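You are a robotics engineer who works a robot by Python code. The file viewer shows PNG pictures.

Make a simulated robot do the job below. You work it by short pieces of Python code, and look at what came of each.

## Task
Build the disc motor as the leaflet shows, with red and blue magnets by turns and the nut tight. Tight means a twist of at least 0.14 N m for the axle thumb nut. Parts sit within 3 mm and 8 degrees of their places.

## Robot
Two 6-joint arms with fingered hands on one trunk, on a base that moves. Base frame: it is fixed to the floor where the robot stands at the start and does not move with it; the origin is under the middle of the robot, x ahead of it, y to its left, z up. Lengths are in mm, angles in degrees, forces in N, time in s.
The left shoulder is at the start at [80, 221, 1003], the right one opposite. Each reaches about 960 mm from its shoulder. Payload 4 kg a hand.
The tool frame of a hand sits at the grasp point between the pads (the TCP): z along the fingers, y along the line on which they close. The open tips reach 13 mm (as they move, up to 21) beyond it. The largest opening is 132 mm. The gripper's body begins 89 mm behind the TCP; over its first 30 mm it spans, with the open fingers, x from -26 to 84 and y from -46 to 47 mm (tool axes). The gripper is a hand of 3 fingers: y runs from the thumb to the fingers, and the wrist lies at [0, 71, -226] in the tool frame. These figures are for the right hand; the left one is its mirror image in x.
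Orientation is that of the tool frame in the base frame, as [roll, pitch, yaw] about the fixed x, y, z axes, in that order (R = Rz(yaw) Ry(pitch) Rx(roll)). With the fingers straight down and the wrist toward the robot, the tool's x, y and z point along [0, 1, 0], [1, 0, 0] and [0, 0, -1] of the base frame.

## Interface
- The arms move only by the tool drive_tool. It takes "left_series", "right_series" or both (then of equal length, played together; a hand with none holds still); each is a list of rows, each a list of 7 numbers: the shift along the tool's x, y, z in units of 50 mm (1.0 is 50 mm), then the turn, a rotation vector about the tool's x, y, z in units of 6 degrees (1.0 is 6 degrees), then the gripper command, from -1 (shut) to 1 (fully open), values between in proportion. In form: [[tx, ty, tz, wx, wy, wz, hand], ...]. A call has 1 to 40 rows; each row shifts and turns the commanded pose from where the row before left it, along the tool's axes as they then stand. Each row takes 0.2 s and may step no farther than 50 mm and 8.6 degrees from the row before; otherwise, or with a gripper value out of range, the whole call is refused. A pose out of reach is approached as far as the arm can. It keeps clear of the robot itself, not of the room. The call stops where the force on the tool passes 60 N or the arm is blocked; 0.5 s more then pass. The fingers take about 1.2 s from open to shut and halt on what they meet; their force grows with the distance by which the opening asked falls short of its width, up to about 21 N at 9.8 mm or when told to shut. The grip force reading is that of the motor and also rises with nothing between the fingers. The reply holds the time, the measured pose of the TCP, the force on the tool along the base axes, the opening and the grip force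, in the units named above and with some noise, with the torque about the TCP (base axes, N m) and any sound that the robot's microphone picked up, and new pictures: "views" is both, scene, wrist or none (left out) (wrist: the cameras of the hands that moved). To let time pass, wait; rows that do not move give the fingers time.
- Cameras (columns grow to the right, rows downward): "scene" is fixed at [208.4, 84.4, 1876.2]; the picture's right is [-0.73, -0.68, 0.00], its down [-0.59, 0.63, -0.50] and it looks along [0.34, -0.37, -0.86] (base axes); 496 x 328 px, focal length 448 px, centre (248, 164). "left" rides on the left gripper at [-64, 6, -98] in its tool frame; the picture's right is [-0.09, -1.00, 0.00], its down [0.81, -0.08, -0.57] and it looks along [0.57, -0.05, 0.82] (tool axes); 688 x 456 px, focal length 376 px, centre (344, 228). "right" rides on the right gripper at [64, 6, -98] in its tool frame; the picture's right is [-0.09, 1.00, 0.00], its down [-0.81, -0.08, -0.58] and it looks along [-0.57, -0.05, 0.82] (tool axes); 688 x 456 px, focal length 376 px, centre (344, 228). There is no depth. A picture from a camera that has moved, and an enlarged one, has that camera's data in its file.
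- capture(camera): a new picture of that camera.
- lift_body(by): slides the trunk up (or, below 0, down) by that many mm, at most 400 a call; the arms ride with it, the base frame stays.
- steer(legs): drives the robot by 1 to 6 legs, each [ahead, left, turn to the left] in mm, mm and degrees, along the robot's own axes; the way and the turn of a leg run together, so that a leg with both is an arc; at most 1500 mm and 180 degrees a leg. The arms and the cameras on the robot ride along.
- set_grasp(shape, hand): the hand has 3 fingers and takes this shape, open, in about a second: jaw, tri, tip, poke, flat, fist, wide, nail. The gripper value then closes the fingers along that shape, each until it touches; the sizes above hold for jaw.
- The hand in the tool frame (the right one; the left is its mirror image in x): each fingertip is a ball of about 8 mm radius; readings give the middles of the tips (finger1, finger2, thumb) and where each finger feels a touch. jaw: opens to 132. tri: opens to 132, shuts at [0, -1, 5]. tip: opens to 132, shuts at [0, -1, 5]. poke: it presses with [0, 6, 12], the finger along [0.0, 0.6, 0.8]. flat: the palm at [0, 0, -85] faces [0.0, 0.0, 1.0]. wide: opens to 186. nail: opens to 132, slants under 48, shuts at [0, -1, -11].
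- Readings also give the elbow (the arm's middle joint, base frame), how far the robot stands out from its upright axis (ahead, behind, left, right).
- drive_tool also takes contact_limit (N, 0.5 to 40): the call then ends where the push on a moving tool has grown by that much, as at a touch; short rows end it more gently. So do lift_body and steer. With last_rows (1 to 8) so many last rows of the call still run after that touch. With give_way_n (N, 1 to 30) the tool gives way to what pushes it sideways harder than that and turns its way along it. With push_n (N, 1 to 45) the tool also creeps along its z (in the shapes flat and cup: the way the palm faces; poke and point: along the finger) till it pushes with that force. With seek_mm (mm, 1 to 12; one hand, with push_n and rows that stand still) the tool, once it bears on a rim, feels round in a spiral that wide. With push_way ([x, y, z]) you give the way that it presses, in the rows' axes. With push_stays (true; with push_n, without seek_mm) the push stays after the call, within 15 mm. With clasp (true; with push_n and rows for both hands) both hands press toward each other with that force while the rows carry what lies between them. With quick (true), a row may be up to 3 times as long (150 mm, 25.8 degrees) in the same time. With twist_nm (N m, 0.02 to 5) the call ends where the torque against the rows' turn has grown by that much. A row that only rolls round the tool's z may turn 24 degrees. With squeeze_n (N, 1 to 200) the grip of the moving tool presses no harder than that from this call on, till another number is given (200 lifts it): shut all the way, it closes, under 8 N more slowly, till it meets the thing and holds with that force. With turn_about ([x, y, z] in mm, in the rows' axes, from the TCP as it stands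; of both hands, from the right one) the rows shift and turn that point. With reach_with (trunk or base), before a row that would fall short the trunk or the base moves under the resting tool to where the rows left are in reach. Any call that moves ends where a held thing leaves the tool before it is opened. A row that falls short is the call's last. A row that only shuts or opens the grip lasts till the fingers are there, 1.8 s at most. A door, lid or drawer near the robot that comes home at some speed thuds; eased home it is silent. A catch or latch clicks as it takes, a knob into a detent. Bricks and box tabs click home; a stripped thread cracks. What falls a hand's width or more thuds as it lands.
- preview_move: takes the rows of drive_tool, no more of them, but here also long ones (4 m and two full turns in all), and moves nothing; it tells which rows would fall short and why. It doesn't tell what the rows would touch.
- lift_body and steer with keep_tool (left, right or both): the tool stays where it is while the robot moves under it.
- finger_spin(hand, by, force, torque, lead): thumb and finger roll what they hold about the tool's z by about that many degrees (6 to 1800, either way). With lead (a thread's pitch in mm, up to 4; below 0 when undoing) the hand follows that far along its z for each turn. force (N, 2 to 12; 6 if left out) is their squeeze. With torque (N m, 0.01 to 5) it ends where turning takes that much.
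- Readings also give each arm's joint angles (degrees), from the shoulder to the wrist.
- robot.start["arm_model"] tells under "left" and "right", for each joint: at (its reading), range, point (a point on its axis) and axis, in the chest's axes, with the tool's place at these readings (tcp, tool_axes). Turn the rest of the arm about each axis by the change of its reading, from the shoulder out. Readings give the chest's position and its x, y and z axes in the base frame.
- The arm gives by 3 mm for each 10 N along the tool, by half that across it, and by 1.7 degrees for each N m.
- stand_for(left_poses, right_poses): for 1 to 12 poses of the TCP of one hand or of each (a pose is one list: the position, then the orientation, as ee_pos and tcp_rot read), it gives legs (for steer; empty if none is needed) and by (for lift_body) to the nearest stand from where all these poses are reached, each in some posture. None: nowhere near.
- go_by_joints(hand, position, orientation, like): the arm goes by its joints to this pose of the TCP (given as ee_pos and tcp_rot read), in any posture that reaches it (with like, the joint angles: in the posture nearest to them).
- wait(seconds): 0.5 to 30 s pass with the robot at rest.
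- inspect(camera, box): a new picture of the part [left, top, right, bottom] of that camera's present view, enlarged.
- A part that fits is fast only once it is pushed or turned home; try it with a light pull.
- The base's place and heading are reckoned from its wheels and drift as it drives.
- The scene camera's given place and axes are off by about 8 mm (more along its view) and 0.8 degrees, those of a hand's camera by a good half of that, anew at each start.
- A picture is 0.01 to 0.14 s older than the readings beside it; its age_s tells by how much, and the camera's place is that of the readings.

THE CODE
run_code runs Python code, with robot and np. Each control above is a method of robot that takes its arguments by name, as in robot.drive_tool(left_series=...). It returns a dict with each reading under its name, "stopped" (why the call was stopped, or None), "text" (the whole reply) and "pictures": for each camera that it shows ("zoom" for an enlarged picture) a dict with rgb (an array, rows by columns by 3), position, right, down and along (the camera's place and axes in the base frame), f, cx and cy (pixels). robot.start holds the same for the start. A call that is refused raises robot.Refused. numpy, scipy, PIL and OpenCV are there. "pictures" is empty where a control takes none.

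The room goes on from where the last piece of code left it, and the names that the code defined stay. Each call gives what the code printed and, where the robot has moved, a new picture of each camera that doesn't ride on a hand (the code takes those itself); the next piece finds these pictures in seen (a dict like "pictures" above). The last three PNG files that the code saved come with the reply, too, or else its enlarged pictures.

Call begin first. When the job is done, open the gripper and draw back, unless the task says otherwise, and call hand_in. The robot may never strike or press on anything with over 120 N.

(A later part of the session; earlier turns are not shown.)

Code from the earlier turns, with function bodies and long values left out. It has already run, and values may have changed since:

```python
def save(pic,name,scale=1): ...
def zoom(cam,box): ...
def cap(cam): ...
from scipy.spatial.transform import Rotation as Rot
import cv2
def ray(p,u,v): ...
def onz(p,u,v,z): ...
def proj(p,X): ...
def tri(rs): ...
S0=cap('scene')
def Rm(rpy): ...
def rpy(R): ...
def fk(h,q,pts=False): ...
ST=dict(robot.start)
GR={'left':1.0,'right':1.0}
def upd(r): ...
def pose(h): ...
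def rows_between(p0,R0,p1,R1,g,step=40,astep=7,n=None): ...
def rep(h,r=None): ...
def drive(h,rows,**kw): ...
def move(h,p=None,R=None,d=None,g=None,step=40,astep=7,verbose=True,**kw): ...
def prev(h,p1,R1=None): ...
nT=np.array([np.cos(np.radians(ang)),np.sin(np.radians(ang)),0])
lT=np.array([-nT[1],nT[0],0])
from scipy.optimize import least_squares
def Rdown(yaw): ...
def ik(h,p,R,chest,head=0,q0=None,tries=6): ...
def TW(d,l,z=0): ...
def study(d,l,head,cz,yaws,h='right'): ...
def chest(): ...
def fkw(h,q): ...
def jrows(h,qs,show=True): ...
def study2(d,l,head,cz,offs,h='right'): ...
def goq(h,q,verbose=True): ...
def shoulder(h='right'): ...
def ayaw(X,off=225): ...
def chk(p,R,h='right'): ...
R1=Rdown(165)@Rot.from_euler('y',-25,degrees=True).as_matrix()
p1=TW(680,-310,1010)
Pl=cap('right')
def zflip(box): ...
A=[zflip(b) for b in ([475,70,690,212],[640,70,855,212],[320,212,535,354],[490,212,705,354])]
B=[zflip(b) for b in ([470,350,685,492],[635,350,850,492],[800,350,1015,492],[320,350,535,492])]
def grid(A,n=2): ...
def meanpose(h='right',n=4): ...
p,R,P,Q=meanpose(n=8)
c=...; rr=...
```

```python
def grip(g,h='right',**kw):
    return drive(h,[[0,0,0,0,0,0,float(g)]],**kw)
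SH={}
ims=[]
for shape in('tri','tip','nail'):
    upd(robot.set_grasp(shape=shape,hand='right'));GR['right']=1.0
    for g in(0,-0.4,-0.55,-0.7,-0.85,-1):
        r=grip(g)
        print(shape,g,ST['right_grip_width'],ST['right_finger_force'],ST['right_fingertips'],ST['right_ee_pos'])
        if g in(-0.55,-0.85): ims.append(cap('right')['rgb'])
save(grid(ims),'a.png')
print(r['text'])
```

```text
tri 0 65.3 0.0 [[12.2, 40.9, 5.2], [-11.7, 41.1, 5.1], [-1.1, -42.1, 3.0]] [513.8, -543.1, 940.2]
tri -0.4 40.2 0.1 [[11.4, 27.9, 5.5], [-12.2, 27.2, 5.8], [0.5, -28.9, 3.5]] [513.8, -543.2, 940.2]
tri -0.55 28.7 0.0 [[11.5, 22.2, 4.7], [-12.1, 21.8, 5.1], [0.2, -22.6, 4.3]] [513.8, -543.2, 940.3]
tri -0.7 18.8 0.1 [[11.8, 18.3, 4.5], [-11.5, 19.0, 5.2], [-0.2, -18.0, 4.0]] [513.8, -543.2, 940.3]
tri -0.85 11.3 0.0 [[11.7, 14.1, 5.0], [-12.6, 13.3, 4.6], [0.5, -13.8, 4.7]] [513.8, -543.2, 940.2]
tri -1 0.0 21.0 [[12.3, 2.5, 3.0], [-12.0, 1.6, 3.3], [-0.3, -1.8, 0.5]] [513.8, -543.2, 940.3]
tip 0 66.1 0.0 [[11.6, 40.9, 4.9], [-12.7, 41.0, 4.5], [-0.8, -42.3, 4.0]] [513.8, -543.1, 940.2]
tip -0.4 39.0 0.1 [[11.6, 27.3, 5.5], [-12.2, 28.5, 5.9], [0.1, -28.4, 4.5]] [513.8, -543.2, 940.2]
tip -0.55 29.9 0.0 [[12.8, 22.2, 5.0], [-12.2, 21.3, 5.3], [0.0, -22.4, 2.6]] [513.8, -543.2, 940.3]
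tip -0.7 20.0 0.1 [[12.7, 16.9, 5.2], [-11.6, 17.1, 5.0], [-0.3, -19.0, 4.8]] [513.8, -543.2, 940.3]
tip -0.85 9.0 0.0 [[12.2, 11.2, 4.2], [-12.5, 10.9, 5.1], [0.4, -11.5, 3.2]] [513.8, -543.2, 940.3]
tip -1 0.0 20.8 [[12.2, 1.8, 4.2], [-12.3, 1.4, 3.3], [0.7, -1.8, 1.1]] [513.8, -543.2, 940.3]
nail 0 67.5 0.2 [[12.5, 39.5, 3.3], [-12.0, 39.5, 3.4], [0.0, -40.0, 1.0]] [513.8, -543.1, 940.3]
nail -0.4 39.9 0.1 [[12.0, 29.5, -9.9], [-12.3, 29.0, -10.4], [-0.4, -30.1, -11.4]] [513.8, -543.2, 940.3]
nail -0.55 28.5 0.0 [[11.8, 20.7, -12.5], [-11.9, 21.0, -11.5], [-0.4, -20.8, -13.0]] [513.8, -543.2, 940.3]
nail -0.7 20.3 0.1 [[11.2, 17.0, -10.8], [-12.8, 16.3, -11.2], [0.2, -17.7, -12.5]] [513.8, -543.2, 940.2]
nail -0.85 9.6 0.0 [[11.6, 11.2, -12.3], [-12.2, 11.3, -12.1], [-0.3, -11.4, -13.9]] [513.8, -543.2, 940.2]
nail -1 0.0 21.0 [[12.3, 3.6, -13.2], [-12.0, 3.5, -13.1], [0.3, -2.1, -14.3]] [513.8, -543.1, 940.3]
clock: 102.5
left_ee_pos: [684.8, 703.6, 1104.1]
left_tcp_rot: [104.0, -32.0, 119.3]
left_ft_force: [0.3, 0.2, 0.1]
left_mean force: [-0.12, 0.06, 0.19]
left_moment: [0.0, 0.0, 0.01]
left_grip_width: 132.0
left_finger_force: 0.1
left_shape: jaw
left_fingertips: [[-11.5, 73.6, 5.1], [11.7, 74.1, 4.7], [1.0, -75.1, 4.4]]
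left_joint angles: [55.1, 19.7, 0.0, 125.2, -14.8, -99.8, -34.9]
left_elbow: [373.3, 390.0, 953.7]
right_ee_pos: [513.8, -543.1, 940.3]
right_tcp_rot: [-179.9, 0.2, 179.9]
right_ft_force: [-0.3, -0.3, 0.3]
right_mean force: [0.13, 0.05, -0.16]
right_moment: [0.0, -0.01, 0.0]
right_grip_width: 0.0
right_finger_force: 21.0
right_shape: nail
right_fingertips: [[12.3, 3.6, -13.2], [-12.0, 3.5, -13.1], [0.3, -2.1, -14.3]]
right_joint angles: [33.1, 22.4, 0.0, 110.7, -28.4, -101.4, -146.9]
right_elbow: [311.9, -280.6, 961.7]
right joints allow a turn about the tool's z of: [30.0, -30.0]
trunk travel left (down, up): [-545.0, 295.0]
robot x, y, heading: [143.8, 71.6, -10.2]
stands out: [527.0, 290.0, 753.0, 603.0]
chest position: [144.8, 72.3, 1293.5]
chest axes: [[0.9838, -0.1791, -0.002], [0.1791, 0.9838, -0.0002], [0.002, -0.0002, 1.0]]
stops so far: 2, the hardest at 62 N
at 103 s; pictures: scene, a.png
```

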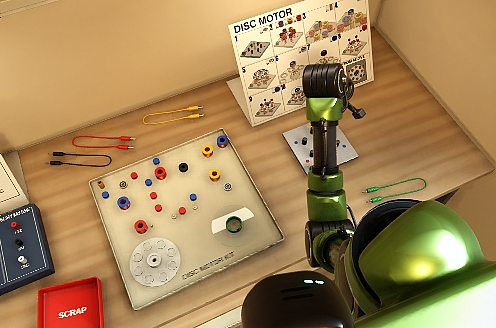

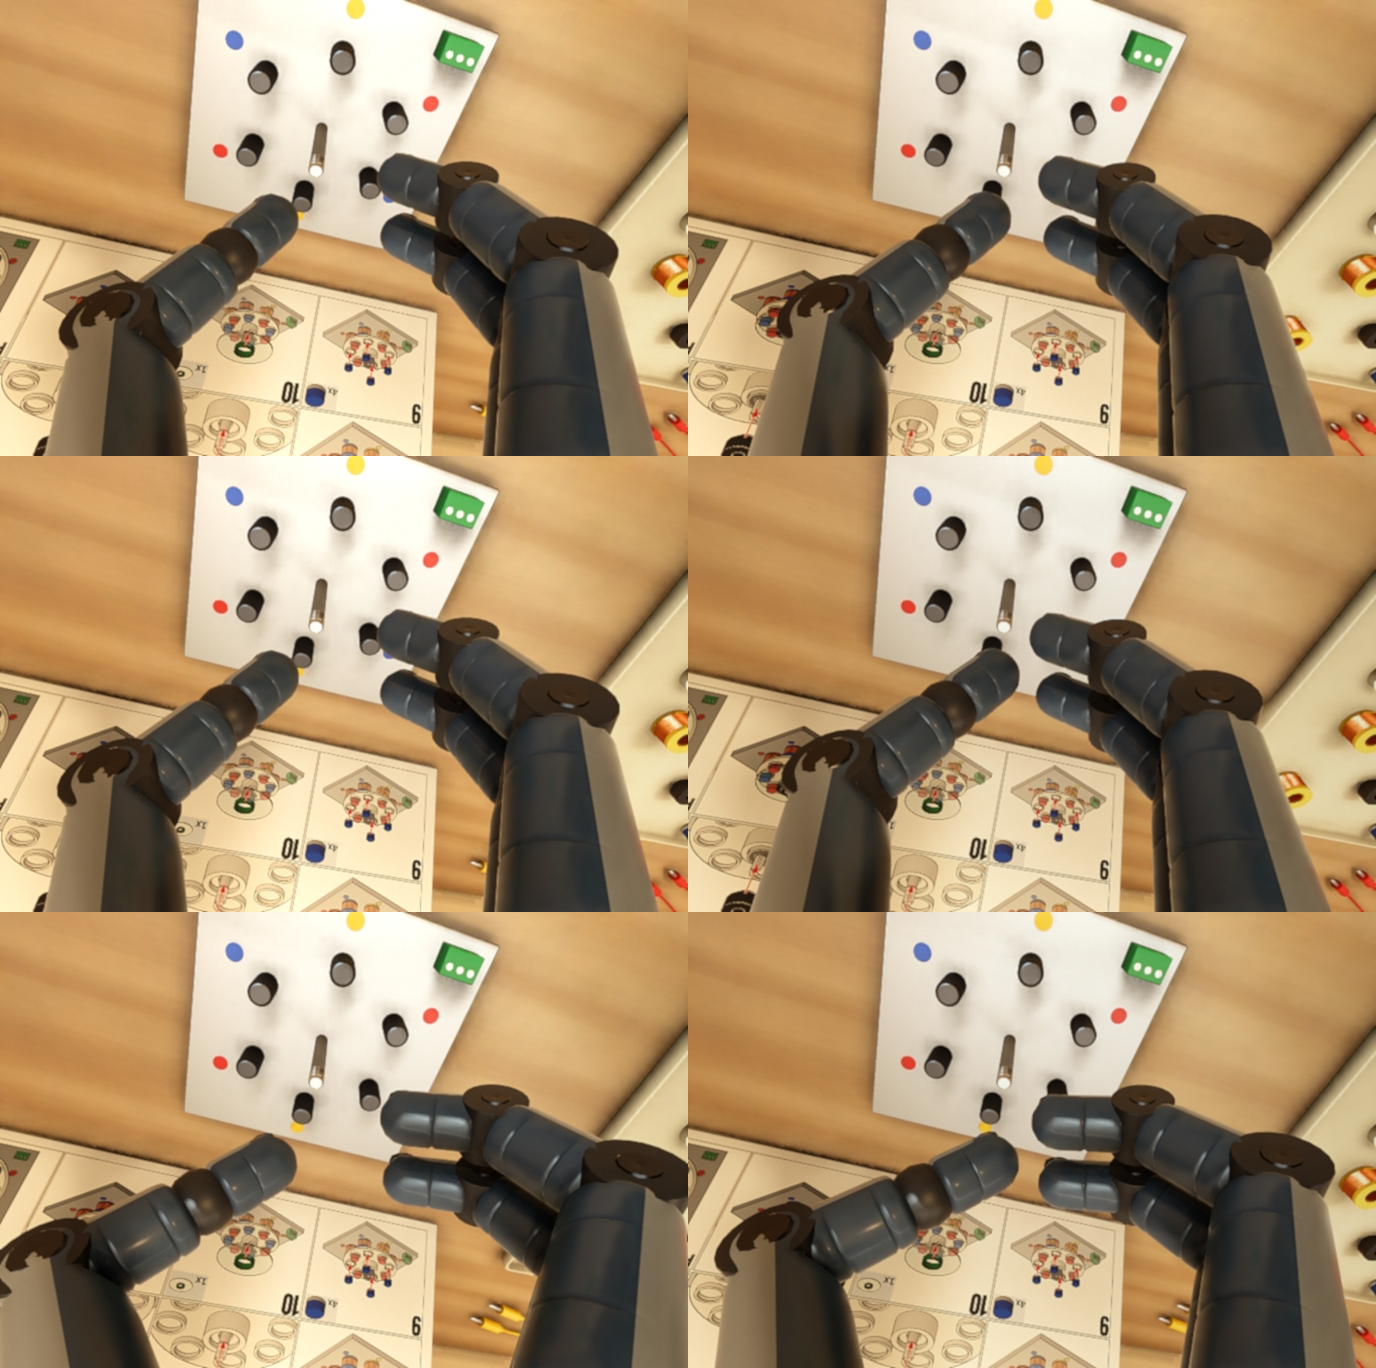

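```python
upd(robot.set_grasp(shape='tip',hand='right'));GR['right']=1.0
c0=cap('right');p,R=pose('right')
camP=R.T@(c0['position']-p);camR=R.T@np.array([c0['right'],c0['down'],c0['along']]).T
def Rx(a): return Rot.from_euler('x',a,degrees=True).as_matrix()
def Ry(a): return Rot.from_euler('y',a,degrees=True).as_matrix()
def Rz(a): return Rot.from_euler('z',a,degrees=True).as_matrix()
C0=onz(c0,482/1.5,192/1.5,811);print(C0)
def viewpose(X,R,dist,uv=(344,150)):
    d=camR@np.array([(uv[0]-344)/376.4,(uv[1]-228)/376.4,1]);d/=np.linalg.norm(d)
    return X-R@(camP+d*dist)
plan=[]
for yaw,ty,tx,dist,uv in[(180,0,0,215,(344,130)),(195,0,0,230,(300,140)),(200,-20,0,250,(344,200)),(185,-25,-15,240,(380,150)),(160,-20,0,240,(300,120)),(140,-15,-15,230,(344,130)),(150,0,-20,220,(344,170)),(160,0,0,210,(344,120)),(175,15,-15,210,(344,220)),(190,15,0,220,(344,250)),(185,0,15,210,(344,130)),(180,0,-25,260,(344,130)),(180,-10,0,320,(344,110))]:
    R=Rdown(yaw)@Ry(ty)@Rx(tx);p=viewpose(C0,R,dist,uv)
    tips=np.array([p+R@np.array(t) for t in([12,84,13],[-12,84,13],[0,-84,13])])
    k=chk(p,R);print(yaw,ty,tx,np.round(p),'tipz',np.round(tips[:,2].min()),'depth',np.round((tips@nT).max()),k)
    if k: plan.append((p,R))
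```

```text
[ 532.03 -558.57  811.  ]
180 0 0 [ 521. -558.  915.] tipz 902.0 depth 724.0 ([34.0, 22.0, 105.0, -28.0, -97.0, -145.0], 'elbow z', 962, 'depth', 393)
195 0 0 [ 507. -537.  926.] tipz 913.0 depth 722.0 ([35.0, 19.0, 113.0, -19.0, -96.0, -158.0], 'elbow z', 951, 'depth', 371)
200 -20 0 [ 436. -588.  900.] tipz 883.0 depth 685.0 ([58.0, 13.0, 114.0, 14.0, -85.0, -167.0], 'elbow z', 937, 'depth', 313)
185 -25 -15 [ 459. -616.  900.] tipz 868.0 depth 706.0 ([58.0, 23.0, 100.0, 14.0, -90.0, -154.0], 'elbow z', 962, 'depth', 351)
160 -20 0 [ 490. -514.  928.] tipz 911.0 depth 660.0 ([35.0, 9.0, 125.0, -28.0, -98.0, -121.0], 'elbow z', 930, 'depth', 317)
140 -15 -15 [ 478. -552.  917.] tipz 884.0 depth 686.0 ([43.0, 17.0, 114.0, -22.0, -109.0, -112.0], 'elbow z', 948, 'depth', 355)
150 0 -20 [ 487. -569.  906.] tipz 865.0 depth 689.0 ([44.0, 28.0, 96.0, -20.0, -114.0, -124.0], 'elbow z', 982, 'depth', 406)
160 0 0 [ 528. -557.  912.] tipz 899.0 depth 708.0 ([31.0, 25.0, 100.0, -38.0, -104.0, -128.0], 'elbow z', 972, 'depth', 412)
175 15 -15 [ 499. -571.  898.] tipz 865.0 depth 692.0 ([37.0, 33.0, 84.0, -30.0, -108.0, -147.0], 'elbow z', 1000, 'depth', 442)
190 15 0 [ 481. -561.  902.] tipz 887.0 depth 699.0 ([33.0, 21.0, 104.0, -33.0, -95.0, -161.0], 'elbow z', 957, 'depth', 385)
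185 0 15 [ 520. -533.  907.] tipz 873.0 depth 721.0 ([27.0, 12.0, 115.0, -38.0, -84.0, -143.0], 'elbow z', 934, 'depth', 337)
180 0 -25 [ 505. -619.  945.] tipz 897.0 depth 728.0 ([46.0, 41.0, 80.0, -9.0, -108.0, -150.0], 'elbow z', 1036, 'depth', 454)
180 -10 0 [ 464. -556. 1010.] tipz 995.0 depth 672.0 ([43.0, 24.0, 123.0, -17.0, -108.0, -151.0], 'elbow z', 967, 'depth', 388)
at 106 s; pictures: scene
```

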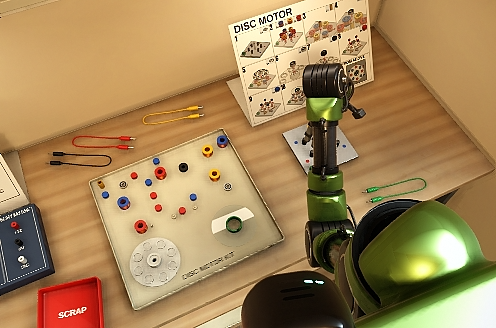

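```python
def snap(h='right'):
    upd(robot.wait(seconds=0.5))
    c=cap(h);c['p'],c['R']=pose(h)
    # finer tool pose from the camera data
    Rc=np.array([c['right'],c['down'],c['along']]).T
    c['Rc']=Rc
    return c
V=[]
for i,(p,R) in enumerate(plan):
    if i==6: continue
    tips=np.array([p+R@np.array(t) for t in([12,84,13],[-12,84,13],[0,-84,13])])
    p=p+[0,0,max(0,890-tips[:,2].min())]
    r=move('right',p,R,step=25,astep=5)
    if r['stopped']: break
    V.append(snap())
save(grid([cv2.resize(v['rgb'],(344,228)) for v in V],4),'a.png')
for v in V: print(v['R'].T@(v['position']-v['p']),rpy(v['R'].T@v['Rc']))
```

```text
right pos [ 520.3 -559.5  914.7] rot [-180.     0.1  179.9] F [-0.5  0.3 -0.2] M [-0.01 -0.02  0.  ] w 131.6 gf 0.0 stop None t 106.6
right pos [ 508.  -535.4  925.2] rot [-179.9   -0.1 -165.3] F [0.3 0.1 0.1] M [ 0.   -0.01  0.  ] w 131.6 gf 0.1 stop None t 108.4
right pos [ 435.2 -588.3  905.7] rot [ 179.8   20.  -159.8] F [ 0.   0.4 -0.7] M [-0.03  0.    0.01] w 131.6 gf 0.2 stop None t 110.5
right pos [ 459.7 -616.9  923.5] rot [ 165.    24.9 -175. ] F [ 0.5 -0.5 -0.3] M [0.02 0.   0.03] w 131.6 gf 0.1 stop None t 112.9
right pos [ 490.5 -511.9  928.5] rot [-179.7   20.3  160. ] F [-0.4  0.6  0.6] M [-0.01  0.   -0.01] w 131.6 gf 0.1 stop None t 115.8
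right pos [ 477.1 -554.7  922.8] rot [164.9  14.6 140.1] F [ 0.  -0.4 -0.9] M [ 0.02 -0.02  0.03] w 131.6 gf 0.0 stop None t 117.8
right pos [ 528.3 -555.7  912.3] rot [-179.9    0.2  159.7] F [ 0.1  0.8 -0.1] M [ 0.01  0.   -0.02] w 131.6 gf 0.1 stop None t 120.0
right pos [ 500.7 -570.6  922. ] rot [164.9 -15.  175. ] F [0.1 0.6 0. ] M [ 0.04  0.   -0.01] w 131.6 gf 0.0 stop None t 122.3
right pos [ 481.2 -561.4  906.3] rot [-180.   -15.1 -170. ] F [-0.8 -0.3  0.8] M [ 0.02 -0.02  0.  ] w 131.6 gf 0.0 stop None t 124.4
right pos [ 521.5 -535.6  924. ] rot [-164.8    0.2 -175.1] F [-0.2 -0.1  0.1] M [0.   0.03 0.  ] w 131.6 gf 0.1 stop None t 126.3
right pos [ 504.4 -616.6  946.1] rot [ 154.6   -0.1 -179.8] F [-0.4  0.3 -0.2] M [-0.02  0.   -0.03] w 131.6 gf 0.1 stop None t 129.2
right pos [ 463.9 -557.5 1009.7] rot [-179.7   10.  -180. ] F [ 0.7 -0.5 -0.2] M [0.04 0.06 0.03] w 131.6 gf 0.2 stop None t 131.5
[ 65.14   6.49 -97.21] [-35.07  -0.    95.28]
[ 64.18   6.49 -99.  ] [-35.02   0.11  95.29]
[ 62.9    5.14 -98.97] [-35.18  -0.06  95.26]
[ 65.55   6.63 -96.95] [-35.15   0.14  95.37]
[ 64.48   5.28 -97.65] [-35.13   0.06  95.35]
[ 64.02   7.39 -97.45] [-35.15   0.14  95.42]
[ 63.04   4.58 -97.54] [-35.09   0.04  95.31]
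[ 64.44   5.1  -98.59] [-35.14  -0.1   95.47]
[ 63.97   5.29 -99.05] [-35.1    0.03  95.18]
[ 65.66   6.97 -99.75] [-35.15  -0.04  95.25]
[ 64.73   5.86 -98.44] [-35.    -0.04  95.5 ]
[ 64.11   7.19 -97.15] [-35.13  -0.07  95.3 ]
at 132 s; pictures: scene, a.png
```

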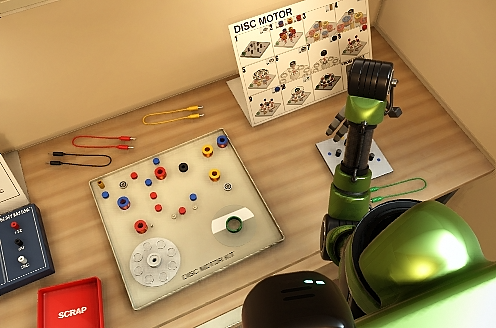

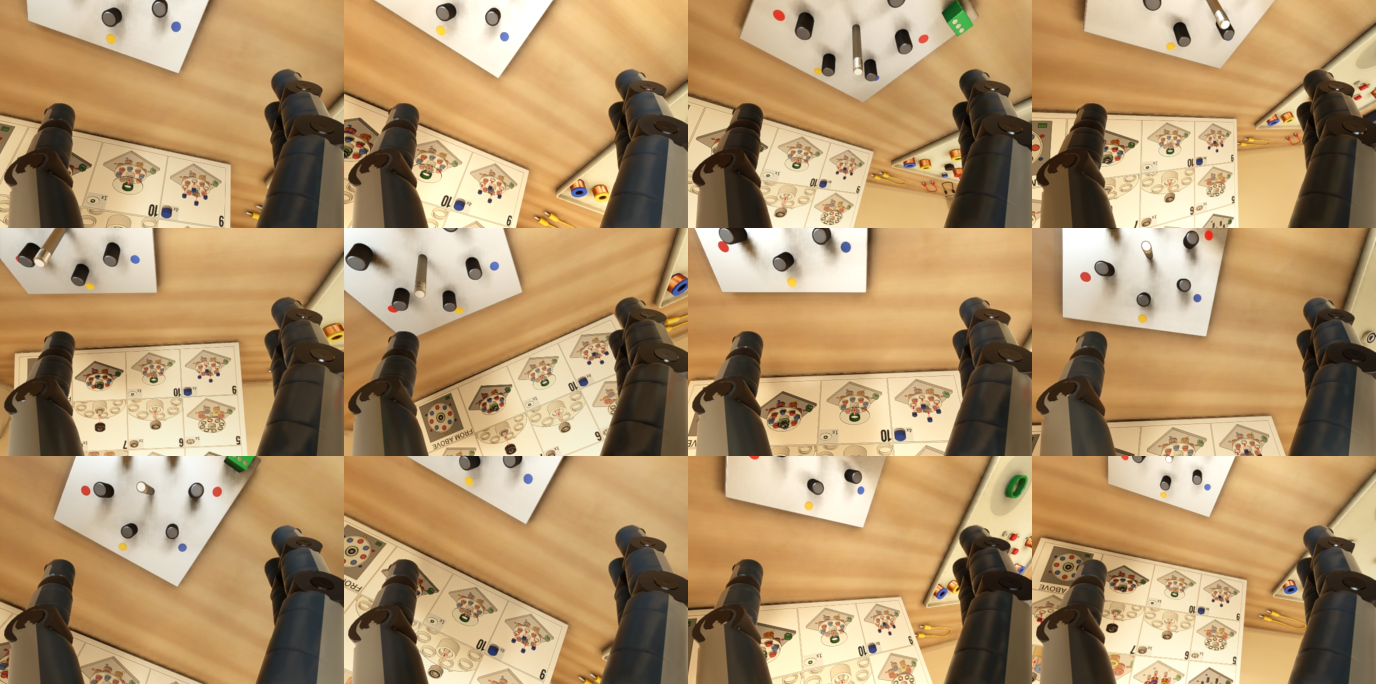

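```python
def blobs(rgb,col,amin=25):
    hsv=cv2.cvtColor(rgb,cv2.COLOR_RGB2HSV).astype(int);H,S_,Vv=hsv[...,0],hsv[...,1],hsv[...,2]
    m={'r':((H<7)|(H>172))&(S_>120)&(Vv>110),'b':(H>100)&(H<125)&(S_>80)&(Vv>90),'y':(H>20)&(H<30)&(S_>140)&(Vv>190),'g':(H>50)&(H<85)&(S_>100)&(Vv>50)}[col]
    n,lab,st,cen=cv2.connectedComponentsWithStats(m.astype(np.uint8))
    return [(cen[i]+0.5,st[i,4]) for i in range(1,n) if st[i,4]>=amin]
for i,v in enumerate([c0]+V):
    out=[]
    for c,a in blobs(v['rgb'],'b',40):
        X=onz(v,*c,811)
        if X@nT<790 and X@lT<-200: out.append(np.round(X[:2],1))
    print(i-1,out)
S1=cap('scene')
save(np.vstack([S0['rgb'],S1['rgb']]),'a.png',1.7)
save(grid([c0['rgb'],V[0]['rgb']]),'b.png')
```

```text
-1 [array([ 478.7, -599.3]), array([ 585.7, -517.5])]
0 [array([ 491.7, -552.3])]
1 [array([ 493.5, -549.5])]
2 []
3 []
4 [array([ 493.5, -553.7])]
5 [array([ 491.9, -553.9])]
6 [array([ 491.8, -554.5])]
7 [array([ 492. , -551.7])]
8 [array([ 492.9, -550.9])]
9 [array([ 493.4, -552.1])]
10 [array([ 492.4, -550.8])]
11 [array([ 494.8, -551.9])]
at 132 s; pictures: a.png, b.png
```

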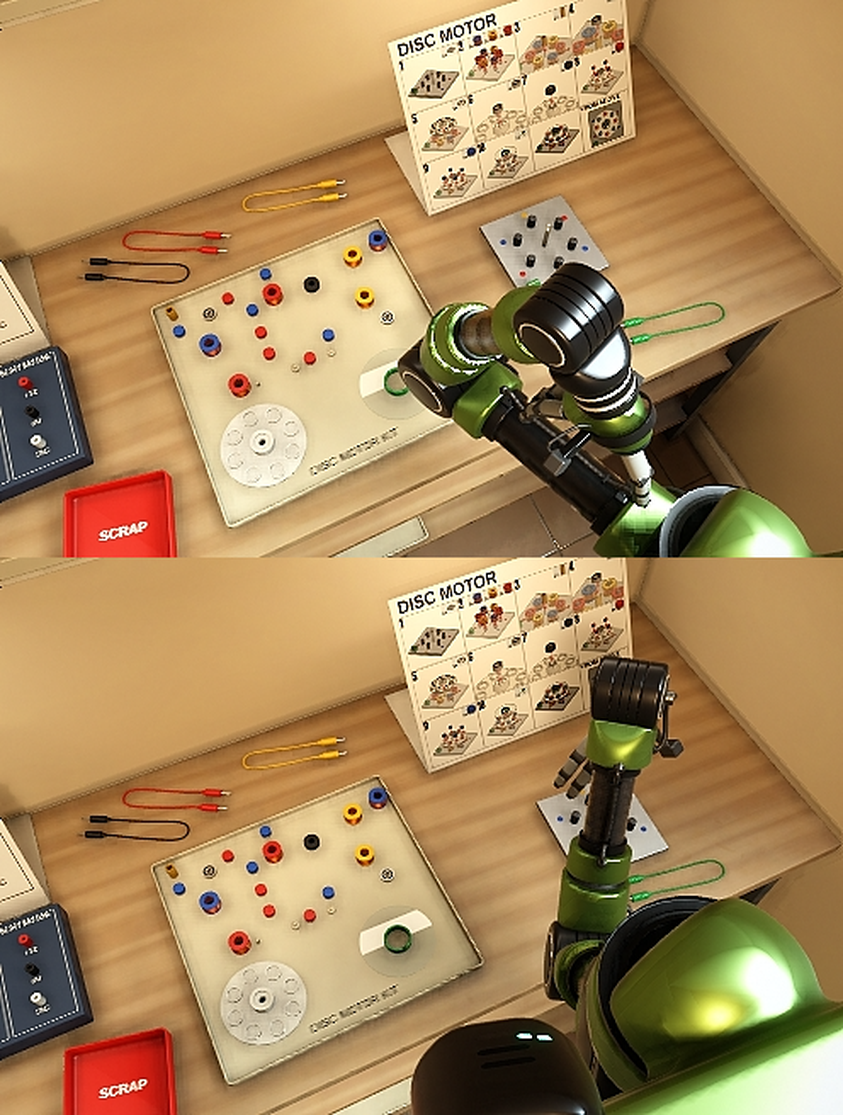

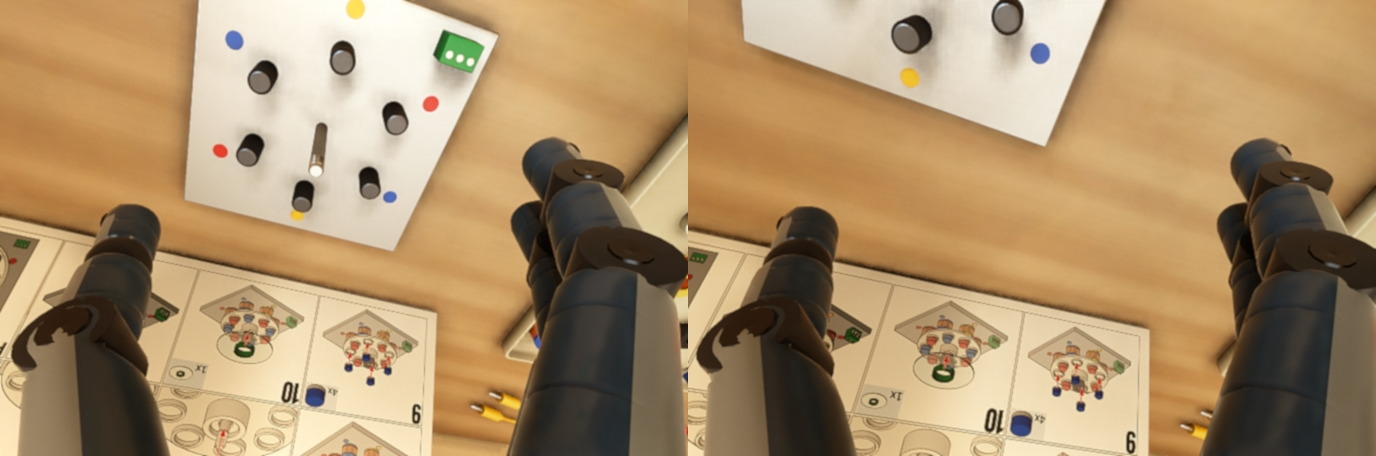

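```python
C0=np.array([440,-592,811.])
plan=[]
for yaw,ty,tx,dist,uv in[(175,0,0,215,(344,130)),(190,0,0,230,(300,140)),(190,-20,0,250,(344,200)),(178,-25,-12,250,(380,150)),(155,-20,0,240,(300,130)),(135,-15,-12,230,(344,130)),(152,0,0,210,(344,120)),(168,15,-10,220,(344,220)),(183,15,0,220,(344,250)),(178,0,15,220,(344,130)),(175,0,-22,260,(344,130)),(175,-10,0,320,(344,110))]:
    R=Rdown(yaw)@Ry(ty)@Rx(tx);p=viewpose(C0,R,dist,uv)
    tips=np.array([p+R@np.array(t) for t in([12,84,13],[-12,84,13],[0,-84,13])])
    p=p+[0,0,max(0,895-tips[:,2].min())]
    k=chk(p,R);print(yaw,ty,tx,np.round(p),k)
    if k and abs(k[0][4])<113 and abs(k[0][5])<168: plan.append((p,R))
V1=[]
for p,R in plan:
    r=move('right',p,R,step=25,astep=5,verbose=False)
    if r['stopped']: break
    V1.append(snap())
save(grid([cv2.resize(v['rgb'],(344,228)) for v in V1],4),'a.png')
```

```text
175 0 0 [ 429. -591.  915.] ([44.0, 18.0, 112.0, -25.0, -97.0, -150.0], 'elbow z', 948, 'depth', 358)
190 0 0 [ 417. -568.  926.] ([46.0, 15.0, 119.0, -15.0, -96.0, -163.0], 'elbow z', 940, 'depth', 338)
190 -20 0 [ 340. -604.  911.] ([69.0, 11.0, 119.0, 15.0, -89.0, -167.0], 'elbow z', 931, 'depth', 286)
178 -25 -12 [ 353. -636.  922.] ([71.0, 20.0, 108.0, 16.0, -95.0, -156.0], 'elbow z', 953, 'depth', 314)
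155 -20 0 [ 398. -542.  924.] ([48.0, 4.0, 131.0, -24.0, -96.0, -127.0], 'elbow z', 921, 'depth', 282)
135 -15 -12 [ 391. -576.  924.] ([53.0, 14.0, 120.0, -24.0, -110.0, -117.0], 'elbow z', 938, 'depth', 327)
152 0 0 [ 436. -590.  912.] ([42.0, 22.0, 106.0, -38.0, -105.0, -132.0], 'elbow z', 957, 'depth', 378)
168 15 -10 [ 404. -595.  921.] ([45.0, 28.0, 98.0, -34.0, -110.0, -154.0], 'elbow z', 978, 'depth', 402)
183 15 0 [ 389. -588.  911.] ([43.0, 17.0, 111.0, -32.0, -97.0, -165.0], 'elbow z', 946, 'depth', 355)
178 0 15 [ 428. -563.  929.] ([37.0, 9.0, 123.0, -35.0, -87.0, -149.0], 'elbow z', 927, 'depth', 313)
175 0 -22 [ 409. -643.  948.] ([55.0, 36.0, 90.0, -9.0, -110.0, -155.0], 'elbow z', 1011, 'depth', 410)
175 -10 0 [ 372. -584. 1010.] ([55.0, 22.0, 127.0, -12.0, -109.0, -155.0], 'elbow z', 958, 'depth', 355)
at 157 s; pictures: scene, a.png
```

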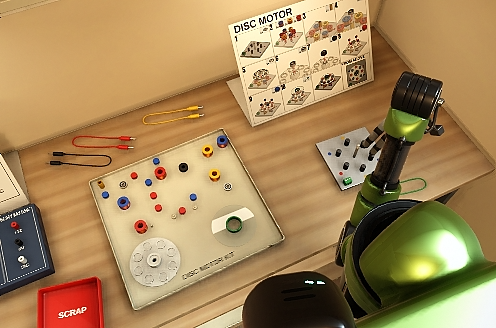

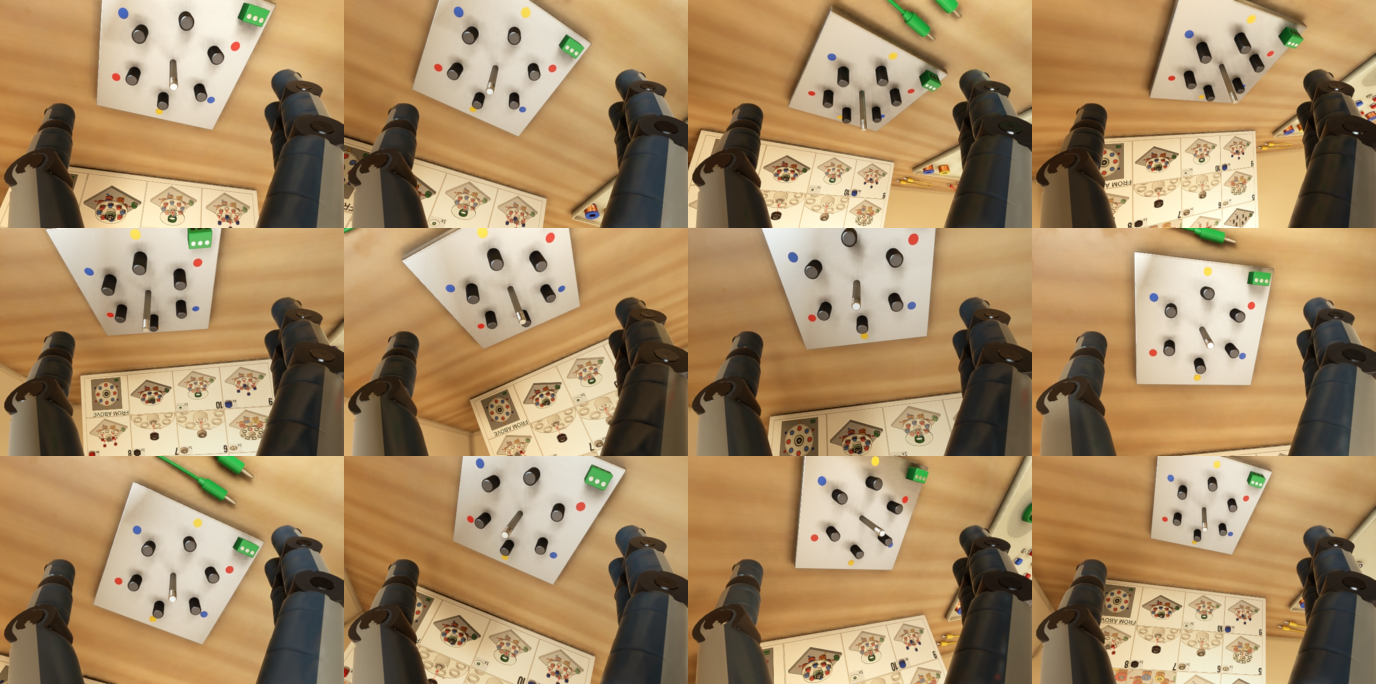

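```python
COLS='ybrybr'  # going round counter-clockwise from the far yellow dot
def dotpos(C,th,Rd): return np.array([[C[0]+Rd*np.cos(np.radians(th+60*k)),C[1]+Rd*np.sin(np.radians(th+60*k)),C[2]] for k in range(6)])
def circ(X,r,n=48,ax=None):
    a=np.linspace(0,2*np.pi,n,endpoint=False);return np.asarray(X,float)+r*np.stack([np.cos(a),np.sin(a),0*a],1)
def polyarea(u): return 0.5*abs(np.dot(u[:,0],np.roll(u[:,1],1))-np.dot(u[:,1],np.roll(u[:,0],1)))
def finddot(v,X,col,rd=5.0,search=22):
    u=proj(v,X);H,W=v['rgb'].shape[:2]
    if not(12<u[0]<W-12 and 12<u[1]<H-12): return None
    im=v['rgb'].astype(float);s=im.sum(2)+30
    ch={'r':(im[...,0]-im[...,1]),'b':(im[...,2]-im[...,0]),'y':((im[...,0]+im[...,1])/2-im[...,2])}[col]
    x0,y0=int(max(0,u[0]-search-12)),int(max(0,u[1]-search-12));x1,y1=int(min(W,u[0]+search+12)),int(min(H,u[1]+search+12))
    sub=ch[y0:y1,x0:x1];cand=[b for b in blobs(np.ascontiguousarray(v['rgb'][y0:y1,x0:x1]),col,20)]
    if not cand: return None
    c,a=min(cand,key=lambda b:np.linalg.norm(b[0]+[x0,y0]-u))
    ell=proj(v,circ(X,rd*1.35))-u+c
    m=np.zeros(sub.shape,np.uint8);cv2.fillPoly(m,[np.round((ell-0.5)*16).astype(np.int32)],1,shift=4)
    ring=(cv2.dilate(m,np.ones((3,3)))-m)>0
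    bg=np.median(sub[ring]);fg=np.median(sub[int(c[1])-1:int(c[1])+2,int(c[0])-1:int(c[0])+2])
    w=np.clip(((sub-bg)/(fg-bg)-0.2)/0.6,0,1)*m
    yy,xx=np.mgrid[:sub.shape[0],:sub.shape[1]]
    cc=np.array([(w*xx).sum(),(w*yy).sum()])/w.sum()+0.5+[x0,y0]
    lum=im.sum(2)[y0:y1,x0:x1][ring]
    return cc,w.sum()/polyarea(proj(v,circ(X,rd))),lum.min()/np.median(lum)
v=V1[8]
for col in 'ybr': print(col,[np.round(onz(v,*c,811),1) for c,a in blobs(v['rgb'],col,60)])
D0=dotpos([440,-592,811],-22.5,67);print(D0)
OBS=[]
for i,v in enumerate(V1+V):
    s=''
    for k in range(6):
        d=finddot(v,D0[k],COLS[k])
        if d is not None:
            s+=' %d:%.2f/%.2f'%(k,d[1],d[2])
            if d[2]>0.6 and 0.85<d[1]<1.2: OBS.append((i,k,d[0]))
    print(i,s)
print(len(OBS))
```

```text
y [array([ 376.3, -560.8,  811. ]), array([ 497.5, -619.1,  811. ])]
b [array([ 381.3, -627.5,  811. ]), array([ 492., -552.,  811.])]
r [array([ 431.6, -522.9,  811. ]), array([ 441.8, -656.5,  811. ])]
[[ 501.9  -617.64  811.  ]
 [ 493.15 -551.21  811.  ]
 [ 431.25 -525.57  811.  ]
 [ 378.1  -566.36  811.  ]
 [ 386.85 -632.79  811.  ]
 [ 448.75 -658.43  811.  ]]
0  0:0.79/0.35 1:0.85/0.31 2:0.88/0.95 4:0.95/0.94 5:0.93/0.98
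1  0:0.72/0.36 1:0.80/0.33 2:0.84/0.95 3:0.89/0.97 4:0.92/0.97 5:0.90/0.98
2  0:0.71/0.13 1:0.60/0.11 2:0.79/0.94 3:0.88/0.93 4:0.91/0.80 5:0.84/0.97
3  0:0.78/0.15 2:0.84/0.96 3:0.91/0.96 4:0.94/0.75 5:0.86/0.98
4  1:0.80/0.94 2:0.89/0.96 3:1.01/0.95 4:0.95/0.95 5:0.90/0.29
5  1:0.80/0.94 2:0.91/0.98 3:0.93/0.96 4:0.97/0.95 5:0.89/0.86
6  0:0.82/0.43 1:0.85/0.93 2:0.91/0.94 4:0.92/0.93 5:0.92/0.53
7  0:0.84/0.36 1:0.82/0.38 2:0.84/0.95 3:0.88/0.98 4:0.89/0.95 5:0.88/0.98
8  0:0.76/0.31 1:0.83/0.31 2:0.83/0.95 3:0.87/0.97 4:0.88/0.94 5:0.88/0.98
9  0:0.67/0.37 1:0.84/0.92 2:0.90/0.95 4:0.92/0.95 5:0.91/0.35
10  0:0.80/0.95 1:0.50/0.40 2:0.84/0.86 3:0.96/0.95 4:0.90/0.86 5:0.88/0.99
11  0:0.64/0.38 1:0.74/0.41 2:0.81/0.96 3:0.88/0.96 4:0.88/0.93 5:0.83/0.98
12  0:0.89/0.85 1:0.85/0.88
13  0:0.90/0.89 1:0.80/0.94
14  0:0.81/0.16 1:0.28/0.13 2:0.84/0.96 5:0.95/0.97
15  0:0.87/0.96
16  0:0.89/0.24 1:0.86/0.90 5:0.19/0.20
17  0:0.86/0.27 1:0.87/0.93 5:0.69/0.30
18  0:0.89/0.80 1:0.82/0.81 5:0.92/0.21
19  0:0.85/0.83 1:0.81/0.85 2:0.86/0.77 5:0.88/0.96
20  0:0.87/0.88 1:0.83/0.88 2:0.85/0.88 5:0.89/0.96
21  0:0.90/0.81 1:0.85/0.87
22  0:0.87/0.89 1:0.83/0.96 5:0.22/0.94
23  0:0.83/0.56 1:0.79/0.94
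48
at 157 s; pictures: none, as the robot has not moved
```

```python
OBS=[];VV=V1+V
for i,v in enumerate(VV):
    for k in range(6):
        d=finddot(v,D0[k],COLS[k],rd=4.65)
        if d is not None and d[2]>0.7 and 0.88<d[1]<1.2: OBS.append((i,k,d[0]))
print(len(OBS))
camP=np.mean([v['R'].T@(v['position']-v['p']) for v in VV],0);camR=Rot.from_matrix(np.array([v['R'].T@v['Rc'] for v in VV])).mean().as_matrix();print(camP)
def corr(v,x,src='cam'):
    if src=='cam': Rc=v['Rc'];pc=np.array(v['position'])
    else: Rc=v['R']@camR;pc=v['p']+v['R']@camP
    R2=Rc@Rot.from_rotvec(np.radians(x[3:6])).as_matrix();p2=pc+Rc@x[:3]
    return dict(rgb=v['rgb'],position=p2,right=R2[:,0],down=R2[:,1],along=R2[:,2],f=v['f']*(1+x[6]/100),cx=v['cx'],cy=v['cy'])
for src in('cam','tcp'):
  for freef in(0,1):
    def res(x):
        D=dotpos(x[7:10],x[10],x[11]);xx=x.copy();xx[6]*=freef
        cs={i:corr(VV[i],xx,src) for i in set(o[0] for o in OBS)}
        return np.r_[np.concatenate([proj(cs[i],D[k])-u for i,k,u in OBS]),x[6]*1e-3]
    s=least_squares(res,np.r_[np.zeros(7),437,-590,811,-26,67],loss='soft_l1',f_scale=1)
    e=res(s.x)[:-1].reshape(-1,2);print(src,freef,s.x,'rms',np.sqrt((e**2).mean()))
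    if src=='cam' and not freef: XC=s.x.copy();eC=e
for (i,k,u),e in zip(OBS,eC): print(i,k,e,end=' | ')
```

```text
72
[ 64.21   6.35 -98.02]
cam 0 [   3.38   -1.32   -4.88    0.28   -0.02    0.18    0.    432.7  -586.03  813.01  -25.76   67.7 ] rms 1.107265658856634
cam 1 [   3.35   -1.57   -4.1     0.22   -0.01    0.17   -0.43  432.68 -586.04  813.01  -25.76   67.71] rms 1.1062472290427654
tcp 0 [   1.6    -2.62   -7.15    0.12    0.17    0.16   -0.    430.96 -586.96  812.79  -25.66   68.18] rms 1.1402577306087716
tcp 1 [   1.59   -2.7    -6.92    0.1     0.17    0.16   -0.13  430.96 -586.97  812.79  -25.66   68.18] rms 1.1398615420539127
0 2 [-1.53  3.08] | 0 4 [-0.91  4.38] | 0 5 [-0.49  3.2 ] | 1 2 [0.67 0.09] | 1 3 [ 0.51 -0.38] | 1 4 [-0.06 -0.12] | 1 5 [-0.18  0.27] | 2 2 [-0.49 -0.44] | 2 3 [-0.57 -0.63] | 2 4 [-0.36 -0.37] | 2 5 [-0.23 -0.17] | 3 2 [0.01 0.68] | 3 3 [0.21 1.27] | 3 4 [1.02 1.18] | 3 5 [1.04 0.63] | 4 1 [0.13 0.36] | 4 2 [0.15 0.16] | 4 3 [-0.06  0.18] | 4 4 [0.1  0.41] | 5 1 [-0.05  0.24] | 5 2 [-0.33 -0.33] | 5 3 [-0.87 -1.12] | 5 4 [-0.66  0.31] | 5 5 [-0.38  0.56] | 6 1 [ 0.22 -0.02] | 6 2 [0.28 0.44] | 6 4 [1.42 0.33] | 7 2 [ 1.32 -0.28] | 7 3 [ 1.27 -0.24] | 7 4 [ 1.38 -0.06] | 7 5 [ 1.37 -0.09] | 8 2 [ 0.72 -1.6 ] | 8 3 [ 0.35 -2.08] | 8 4 [-0.09 -1.65] | 8 5 [-0.06 -1.1 ] | 9 1 [0.44 1.31] | 9 2 [0.39 1.91] | 9 4 [1.03 2.37] | 10 0 [-0.07  1.1 ] | 10 2 [-0.34  1.48] | 10 3 [-0.38  1.82] | 10 4 [-0.13  1.7 ] | 10 5 [-0.06  1.26] | 11 2 [ 0.61 -0.99] | 11 3 [ 0.39 -1.3 ] | 11 4 [ 0.3  -0.99] | 11 5 [ 0.35 -0.74] | 12 0 [0.69 2.71] | 12 1 [0.64 2.82] | 13 0 [-2.19  0.68] | 13 1 [-2.31  0.35] | 14 2 [ 0.79 -1.66] | 14 5 [ 0.5  -1.97] | 15 0 [-1.48  1.76] | 16 1 [-1.32 -0.8 ] | 17 1 [-1.51 -1.87] | 18 0 [ 1.46 -1.38] | 18 1 [ 2.03 -1.91] |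 19 0 [-0.2  -0.77] | 19 1 [-0.42 -0.79] | 19 2 [-0.72 -0.64] | 19 5 [-0.03 -0.62] | 20 0 [-0.14 -1.02] | 20 1 [-0.5  -0.98] | 20 2 [-0.57 -0.75] | 20 5 [ 0.16 -0.93] | 21 0 [-0.07  0.47] | 21 1 [-0.48  0.5 ] | 22 0 [-0.35  0.8 ] | 22 1 [-1.01  0.88] | 23 0 [-0.32 -1.06] | 23 1 [-0.34 -1.  ] |
at 157 s; pictures: none, as the robot has not moved
```

```python
def corr(v,x=None,w=0.5):
    x=XC if x is None else x
    Rc=Rot.from_matrix(np.array([v['Rc'],v['R']@camR])).mean(weights=[1-w+1e-9,w+1e-9]).as_matrix();pc=(1-w)*np.array(v['position'])+w*(v['p']+v['R']@camP)
    R2=Rc@Rot.from_rotvec(np.radians(x[3:6])).as_matrix();p2=pc+Rc@x[:3]
    return dict(rgb=v['rgb'],position=p2,right=R2[:,0],down=R2[:,1],along=R2[:,2],f=v['f'],cx=v['cx'],cy=v['cy'])
for w in(0,0.3,0.5,0.7):
    def res(x):
        D=dotpos(x[7:10],x[10],x[11])
        cs={i:corr(VV[i],x,w) for i in set(o[0] for o in OBS)}
        return np.r_[np.concatenate([proj(cs[i],D[k])-u for i,k,u in OBS]),x[6]*1e-3]
    s=least_squares(res,XC)
    e=res(s.x)[:-1].reshape(-1,2);print(w,s.x,'rms',np.sqrt((e**2).mean()))
    if w==0.5: XC=s.x.copy()
# small relative moves
R=Rdown(175);move('right',viewpose(C0,R,205,(344,170)),R,step=25,astep=5)
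D0=dotpos(XC[7:10],XC[10],XC[11])
def dotshift(v):
    c=corr(v);o=[]
    for k in range(6):
        d=finddot(c,D0[k],COLS[k],rd=4.65)
        if d is not None and d[2]>0.7 and 0.85<d[1]<1.2: o.append(D0[k]-onz(c,*d[0],D0[k][2]))
    return c['position']+np.mean(o,0),len(o)
def rel(d,h='right',g=None,n=1,**kw):
    p,R=pose(h);t=R.T@np.array(d,float)/50/n
    return drive(h,[[float(t[0]),float(t[1]),float(t[2]),0,0,0,GR[h] if g is None else g]]*n,**kw)
for d in([0,0,0],[0.5,0,0],[0.5,0,0],[1,0,0],[-0.5,0,0],[-0.5,0,0],[0,0.5,0],[0,0.5,0],[0,-1,0],[5,0,0],[-6,0,0]):
    rel(d);v=snap();q,n=dotshift(v);print(d,'vision',q[:2],n,'cam',v['position'],'tcp',v['p'])
```

```text
0 [   3.36   -1.26   -4.94    0.32   -0.03    0.18    0.    432.49 -586.05  813.03  -25.78   67.72] rms 1.1000483944007609
0.3 [   2.86   -1.6    -5.61    0.27    0.03    0.15    0.    432.06 -586.35  812.97  -25.72   67.86] rms 0.823097796713616
0.5 [   2.54   -1.82   -6.07    0.23    0.06    0.13   -0.    431.78 -586.55  812.93  -25.68   67.95] rms 0.7669107807984865
0.7 [   2.22   -2.03   -6.54    0.2     0.09    0.11    0.    431.5  -586.76  812.89  -25.64   68.05] rms 0.8421610254234099
right pos [ 414.1 -587.2  895. ] rot [-179.8    0.   175.4] F [-0.7 -0.1 -0.1] M [0.01 0.01 0.01] w 131.6 gf 0.2 stop None t 159.3
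[0, 0, 0] vision [ 346.78 -572.53] 4 cam [ 351.6 -577.5  995. ] tcp [ 414.4 -588.3  897. ]
[0.5, 0, 0] vision [ 346.82 -572.52] 4 cam [ 351.6 -577.5  994.9] tcp [ 414.4 -588.3  897. ]
[0.5, 0, 0] vision [ 347.83 -572.61] 4 cam [ 351.9 -576.3  995.7] tcp [ 415.6 -588.1  897.3]
[1, 0, 0] vision [ 348.86 -572.66] 4 cam [ 353.1 -576.4  995.6] tcp [ 416.8 -588.1  896.2]
[-0.5, 0, 0] vision [ 348.43 -572.65] 4 cam [ 352.6 -576.4  996. ] tcp [ 416.4 -588.1  896.6]
[-0.5, 0, 0] vision [ 348.4  -572.71] 4 cam [ 352.6 -576.4  996.1] tcp [ 416.3 -588.1  896.7]
[0, 0.5, 0] vision [ 347.86 -572.03] 4 cam [ 353.1 -575.9  996.2] tcp [ 416.4 -587.4  898.3]
[0, 0.5, 0] vision [ 348.   -572.01] 4 cam [ 353.2 -575.9  996.2] tcp [ 416.5 -587.3  898.3]
[0, -1, 0] vision [ 347.49 -572.02] 4 cam [ 352.7 -576.   995.7] tcp [ 416.  -587.4  897.8]
[5, 0, 0] vision [ 353.01 -572.56] 3 cam [ 356.5 -577.5  994.3] tcp [ 421.  -588.1  896.4]
[-6, 0, 0] vision [ 346.36 -572.13] 4 cam [ 350.4 -576.7  995.7] tcp [ 415.2 -588.5  896.9]
at 170 s; pictures: scene
```

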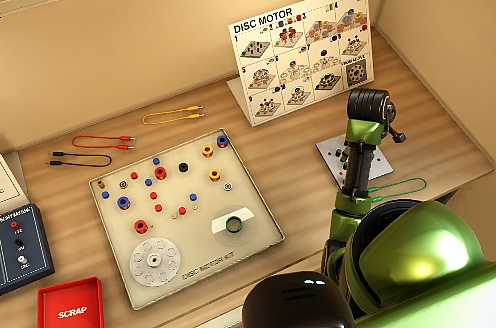

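```python
def zsnap(v,X,half=45,h='right'):
    """enlarged picture round world point X, corrected like v"""
    c=v if 'Rc' not in v else corr(v);u=proj(c,X);hw=half*688/456
    cx=min(max(u[0],hw),688-hw);cy=min(max(u[1],half),456-half)
    z=zoom(h,[round(cx-hw),round(cy-half),round(cx+hw),round(cy+half)])
    o=dict(c);o.update(rgb=z['rgb'],f=z['f'],cx=z['cx'],cy=z['cy']);return o
def draw(c,items,scale=1,flip=False):
    im=cv2.resize(c['rgb'],None,fx=scale,fy=scale,interpolation=cv2.INTER_CUBIC) if scale!=1 else c['rgb'].copy()
    for it in items:
        X,r=it[:2];col=it[2] if len(it)>2 else (0,255,0)
        u=proj(c,circ(X,r,36) if r>0 else np.array([X],float))*scale-0.5
        for q in u: cv2.circle(im,tuple(int(round(a*16)) for a in q),16,col,-1,cv2.LINE_AA,4)
    return im[::-1,::-1].copy() if flip else im
def refine(v,D=None,sp=0.6,sr=0.08):
    """camera pose corrected with the plate's dots"""
    D=D0 if D is None else D
    c=corr(v);ob=[]
    for k in range(6):
        d=finddot(c,D[k],COLS[k],rd=4.65)
        if d is not None and d[2]>0.7 and 0.85<d[1]<1.2: ob.append((k,d[0]))
    Rc=np.array([c['right'],c['down'],c['along']]).T
    def mk(x):
        R2=Rot.from_rotvec(np.radians(x[3:])).as_matrix()@Rc;o=dict(c);o.update(position=c['position']+x[:3],right=R2[:,0],down=R2[:,1],along=R2[:,2]);return o
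    if not ob: c['n']=0;c['dx']=np.zeros(6);return c
    s=least_squares(lambda x:np.r_[np.concatenate([proj(mk(x),D[k])-u for k,u in ob])/0.2,x[:3]/sp,x[3:]/sr],np.zeros(6))
    o=mk(s.x);o['n']=len(ob);o['dx']=s.x;return o
v=snap();c=refine(v);print(c['n'],c['dx'])
PC=XC[7:10].copy();PTH=XC[10]
z1=zsnap(c,PC+[0,0,35],60);z2=zsnap(c,dotpos(PC+[0,0,12],PTH,42)[2],40)
save(grid([z1['rgb'][::-1,::-1],z2['rgb'][::-1,::-1]]),'a.png')
save(draw(c,[(X,4.65) for X in D0]+[(X,7) for X in dotpos(PC+[0,0,22],PTH,42)]+[(PC+[0,0,55],3.5)],1.6),'b.png')
```

```text
4 [ 0.02  0.87 -0.64  0.04  0.01  0.07]
at 170 s; pictures: scene, a.png, b.png
```

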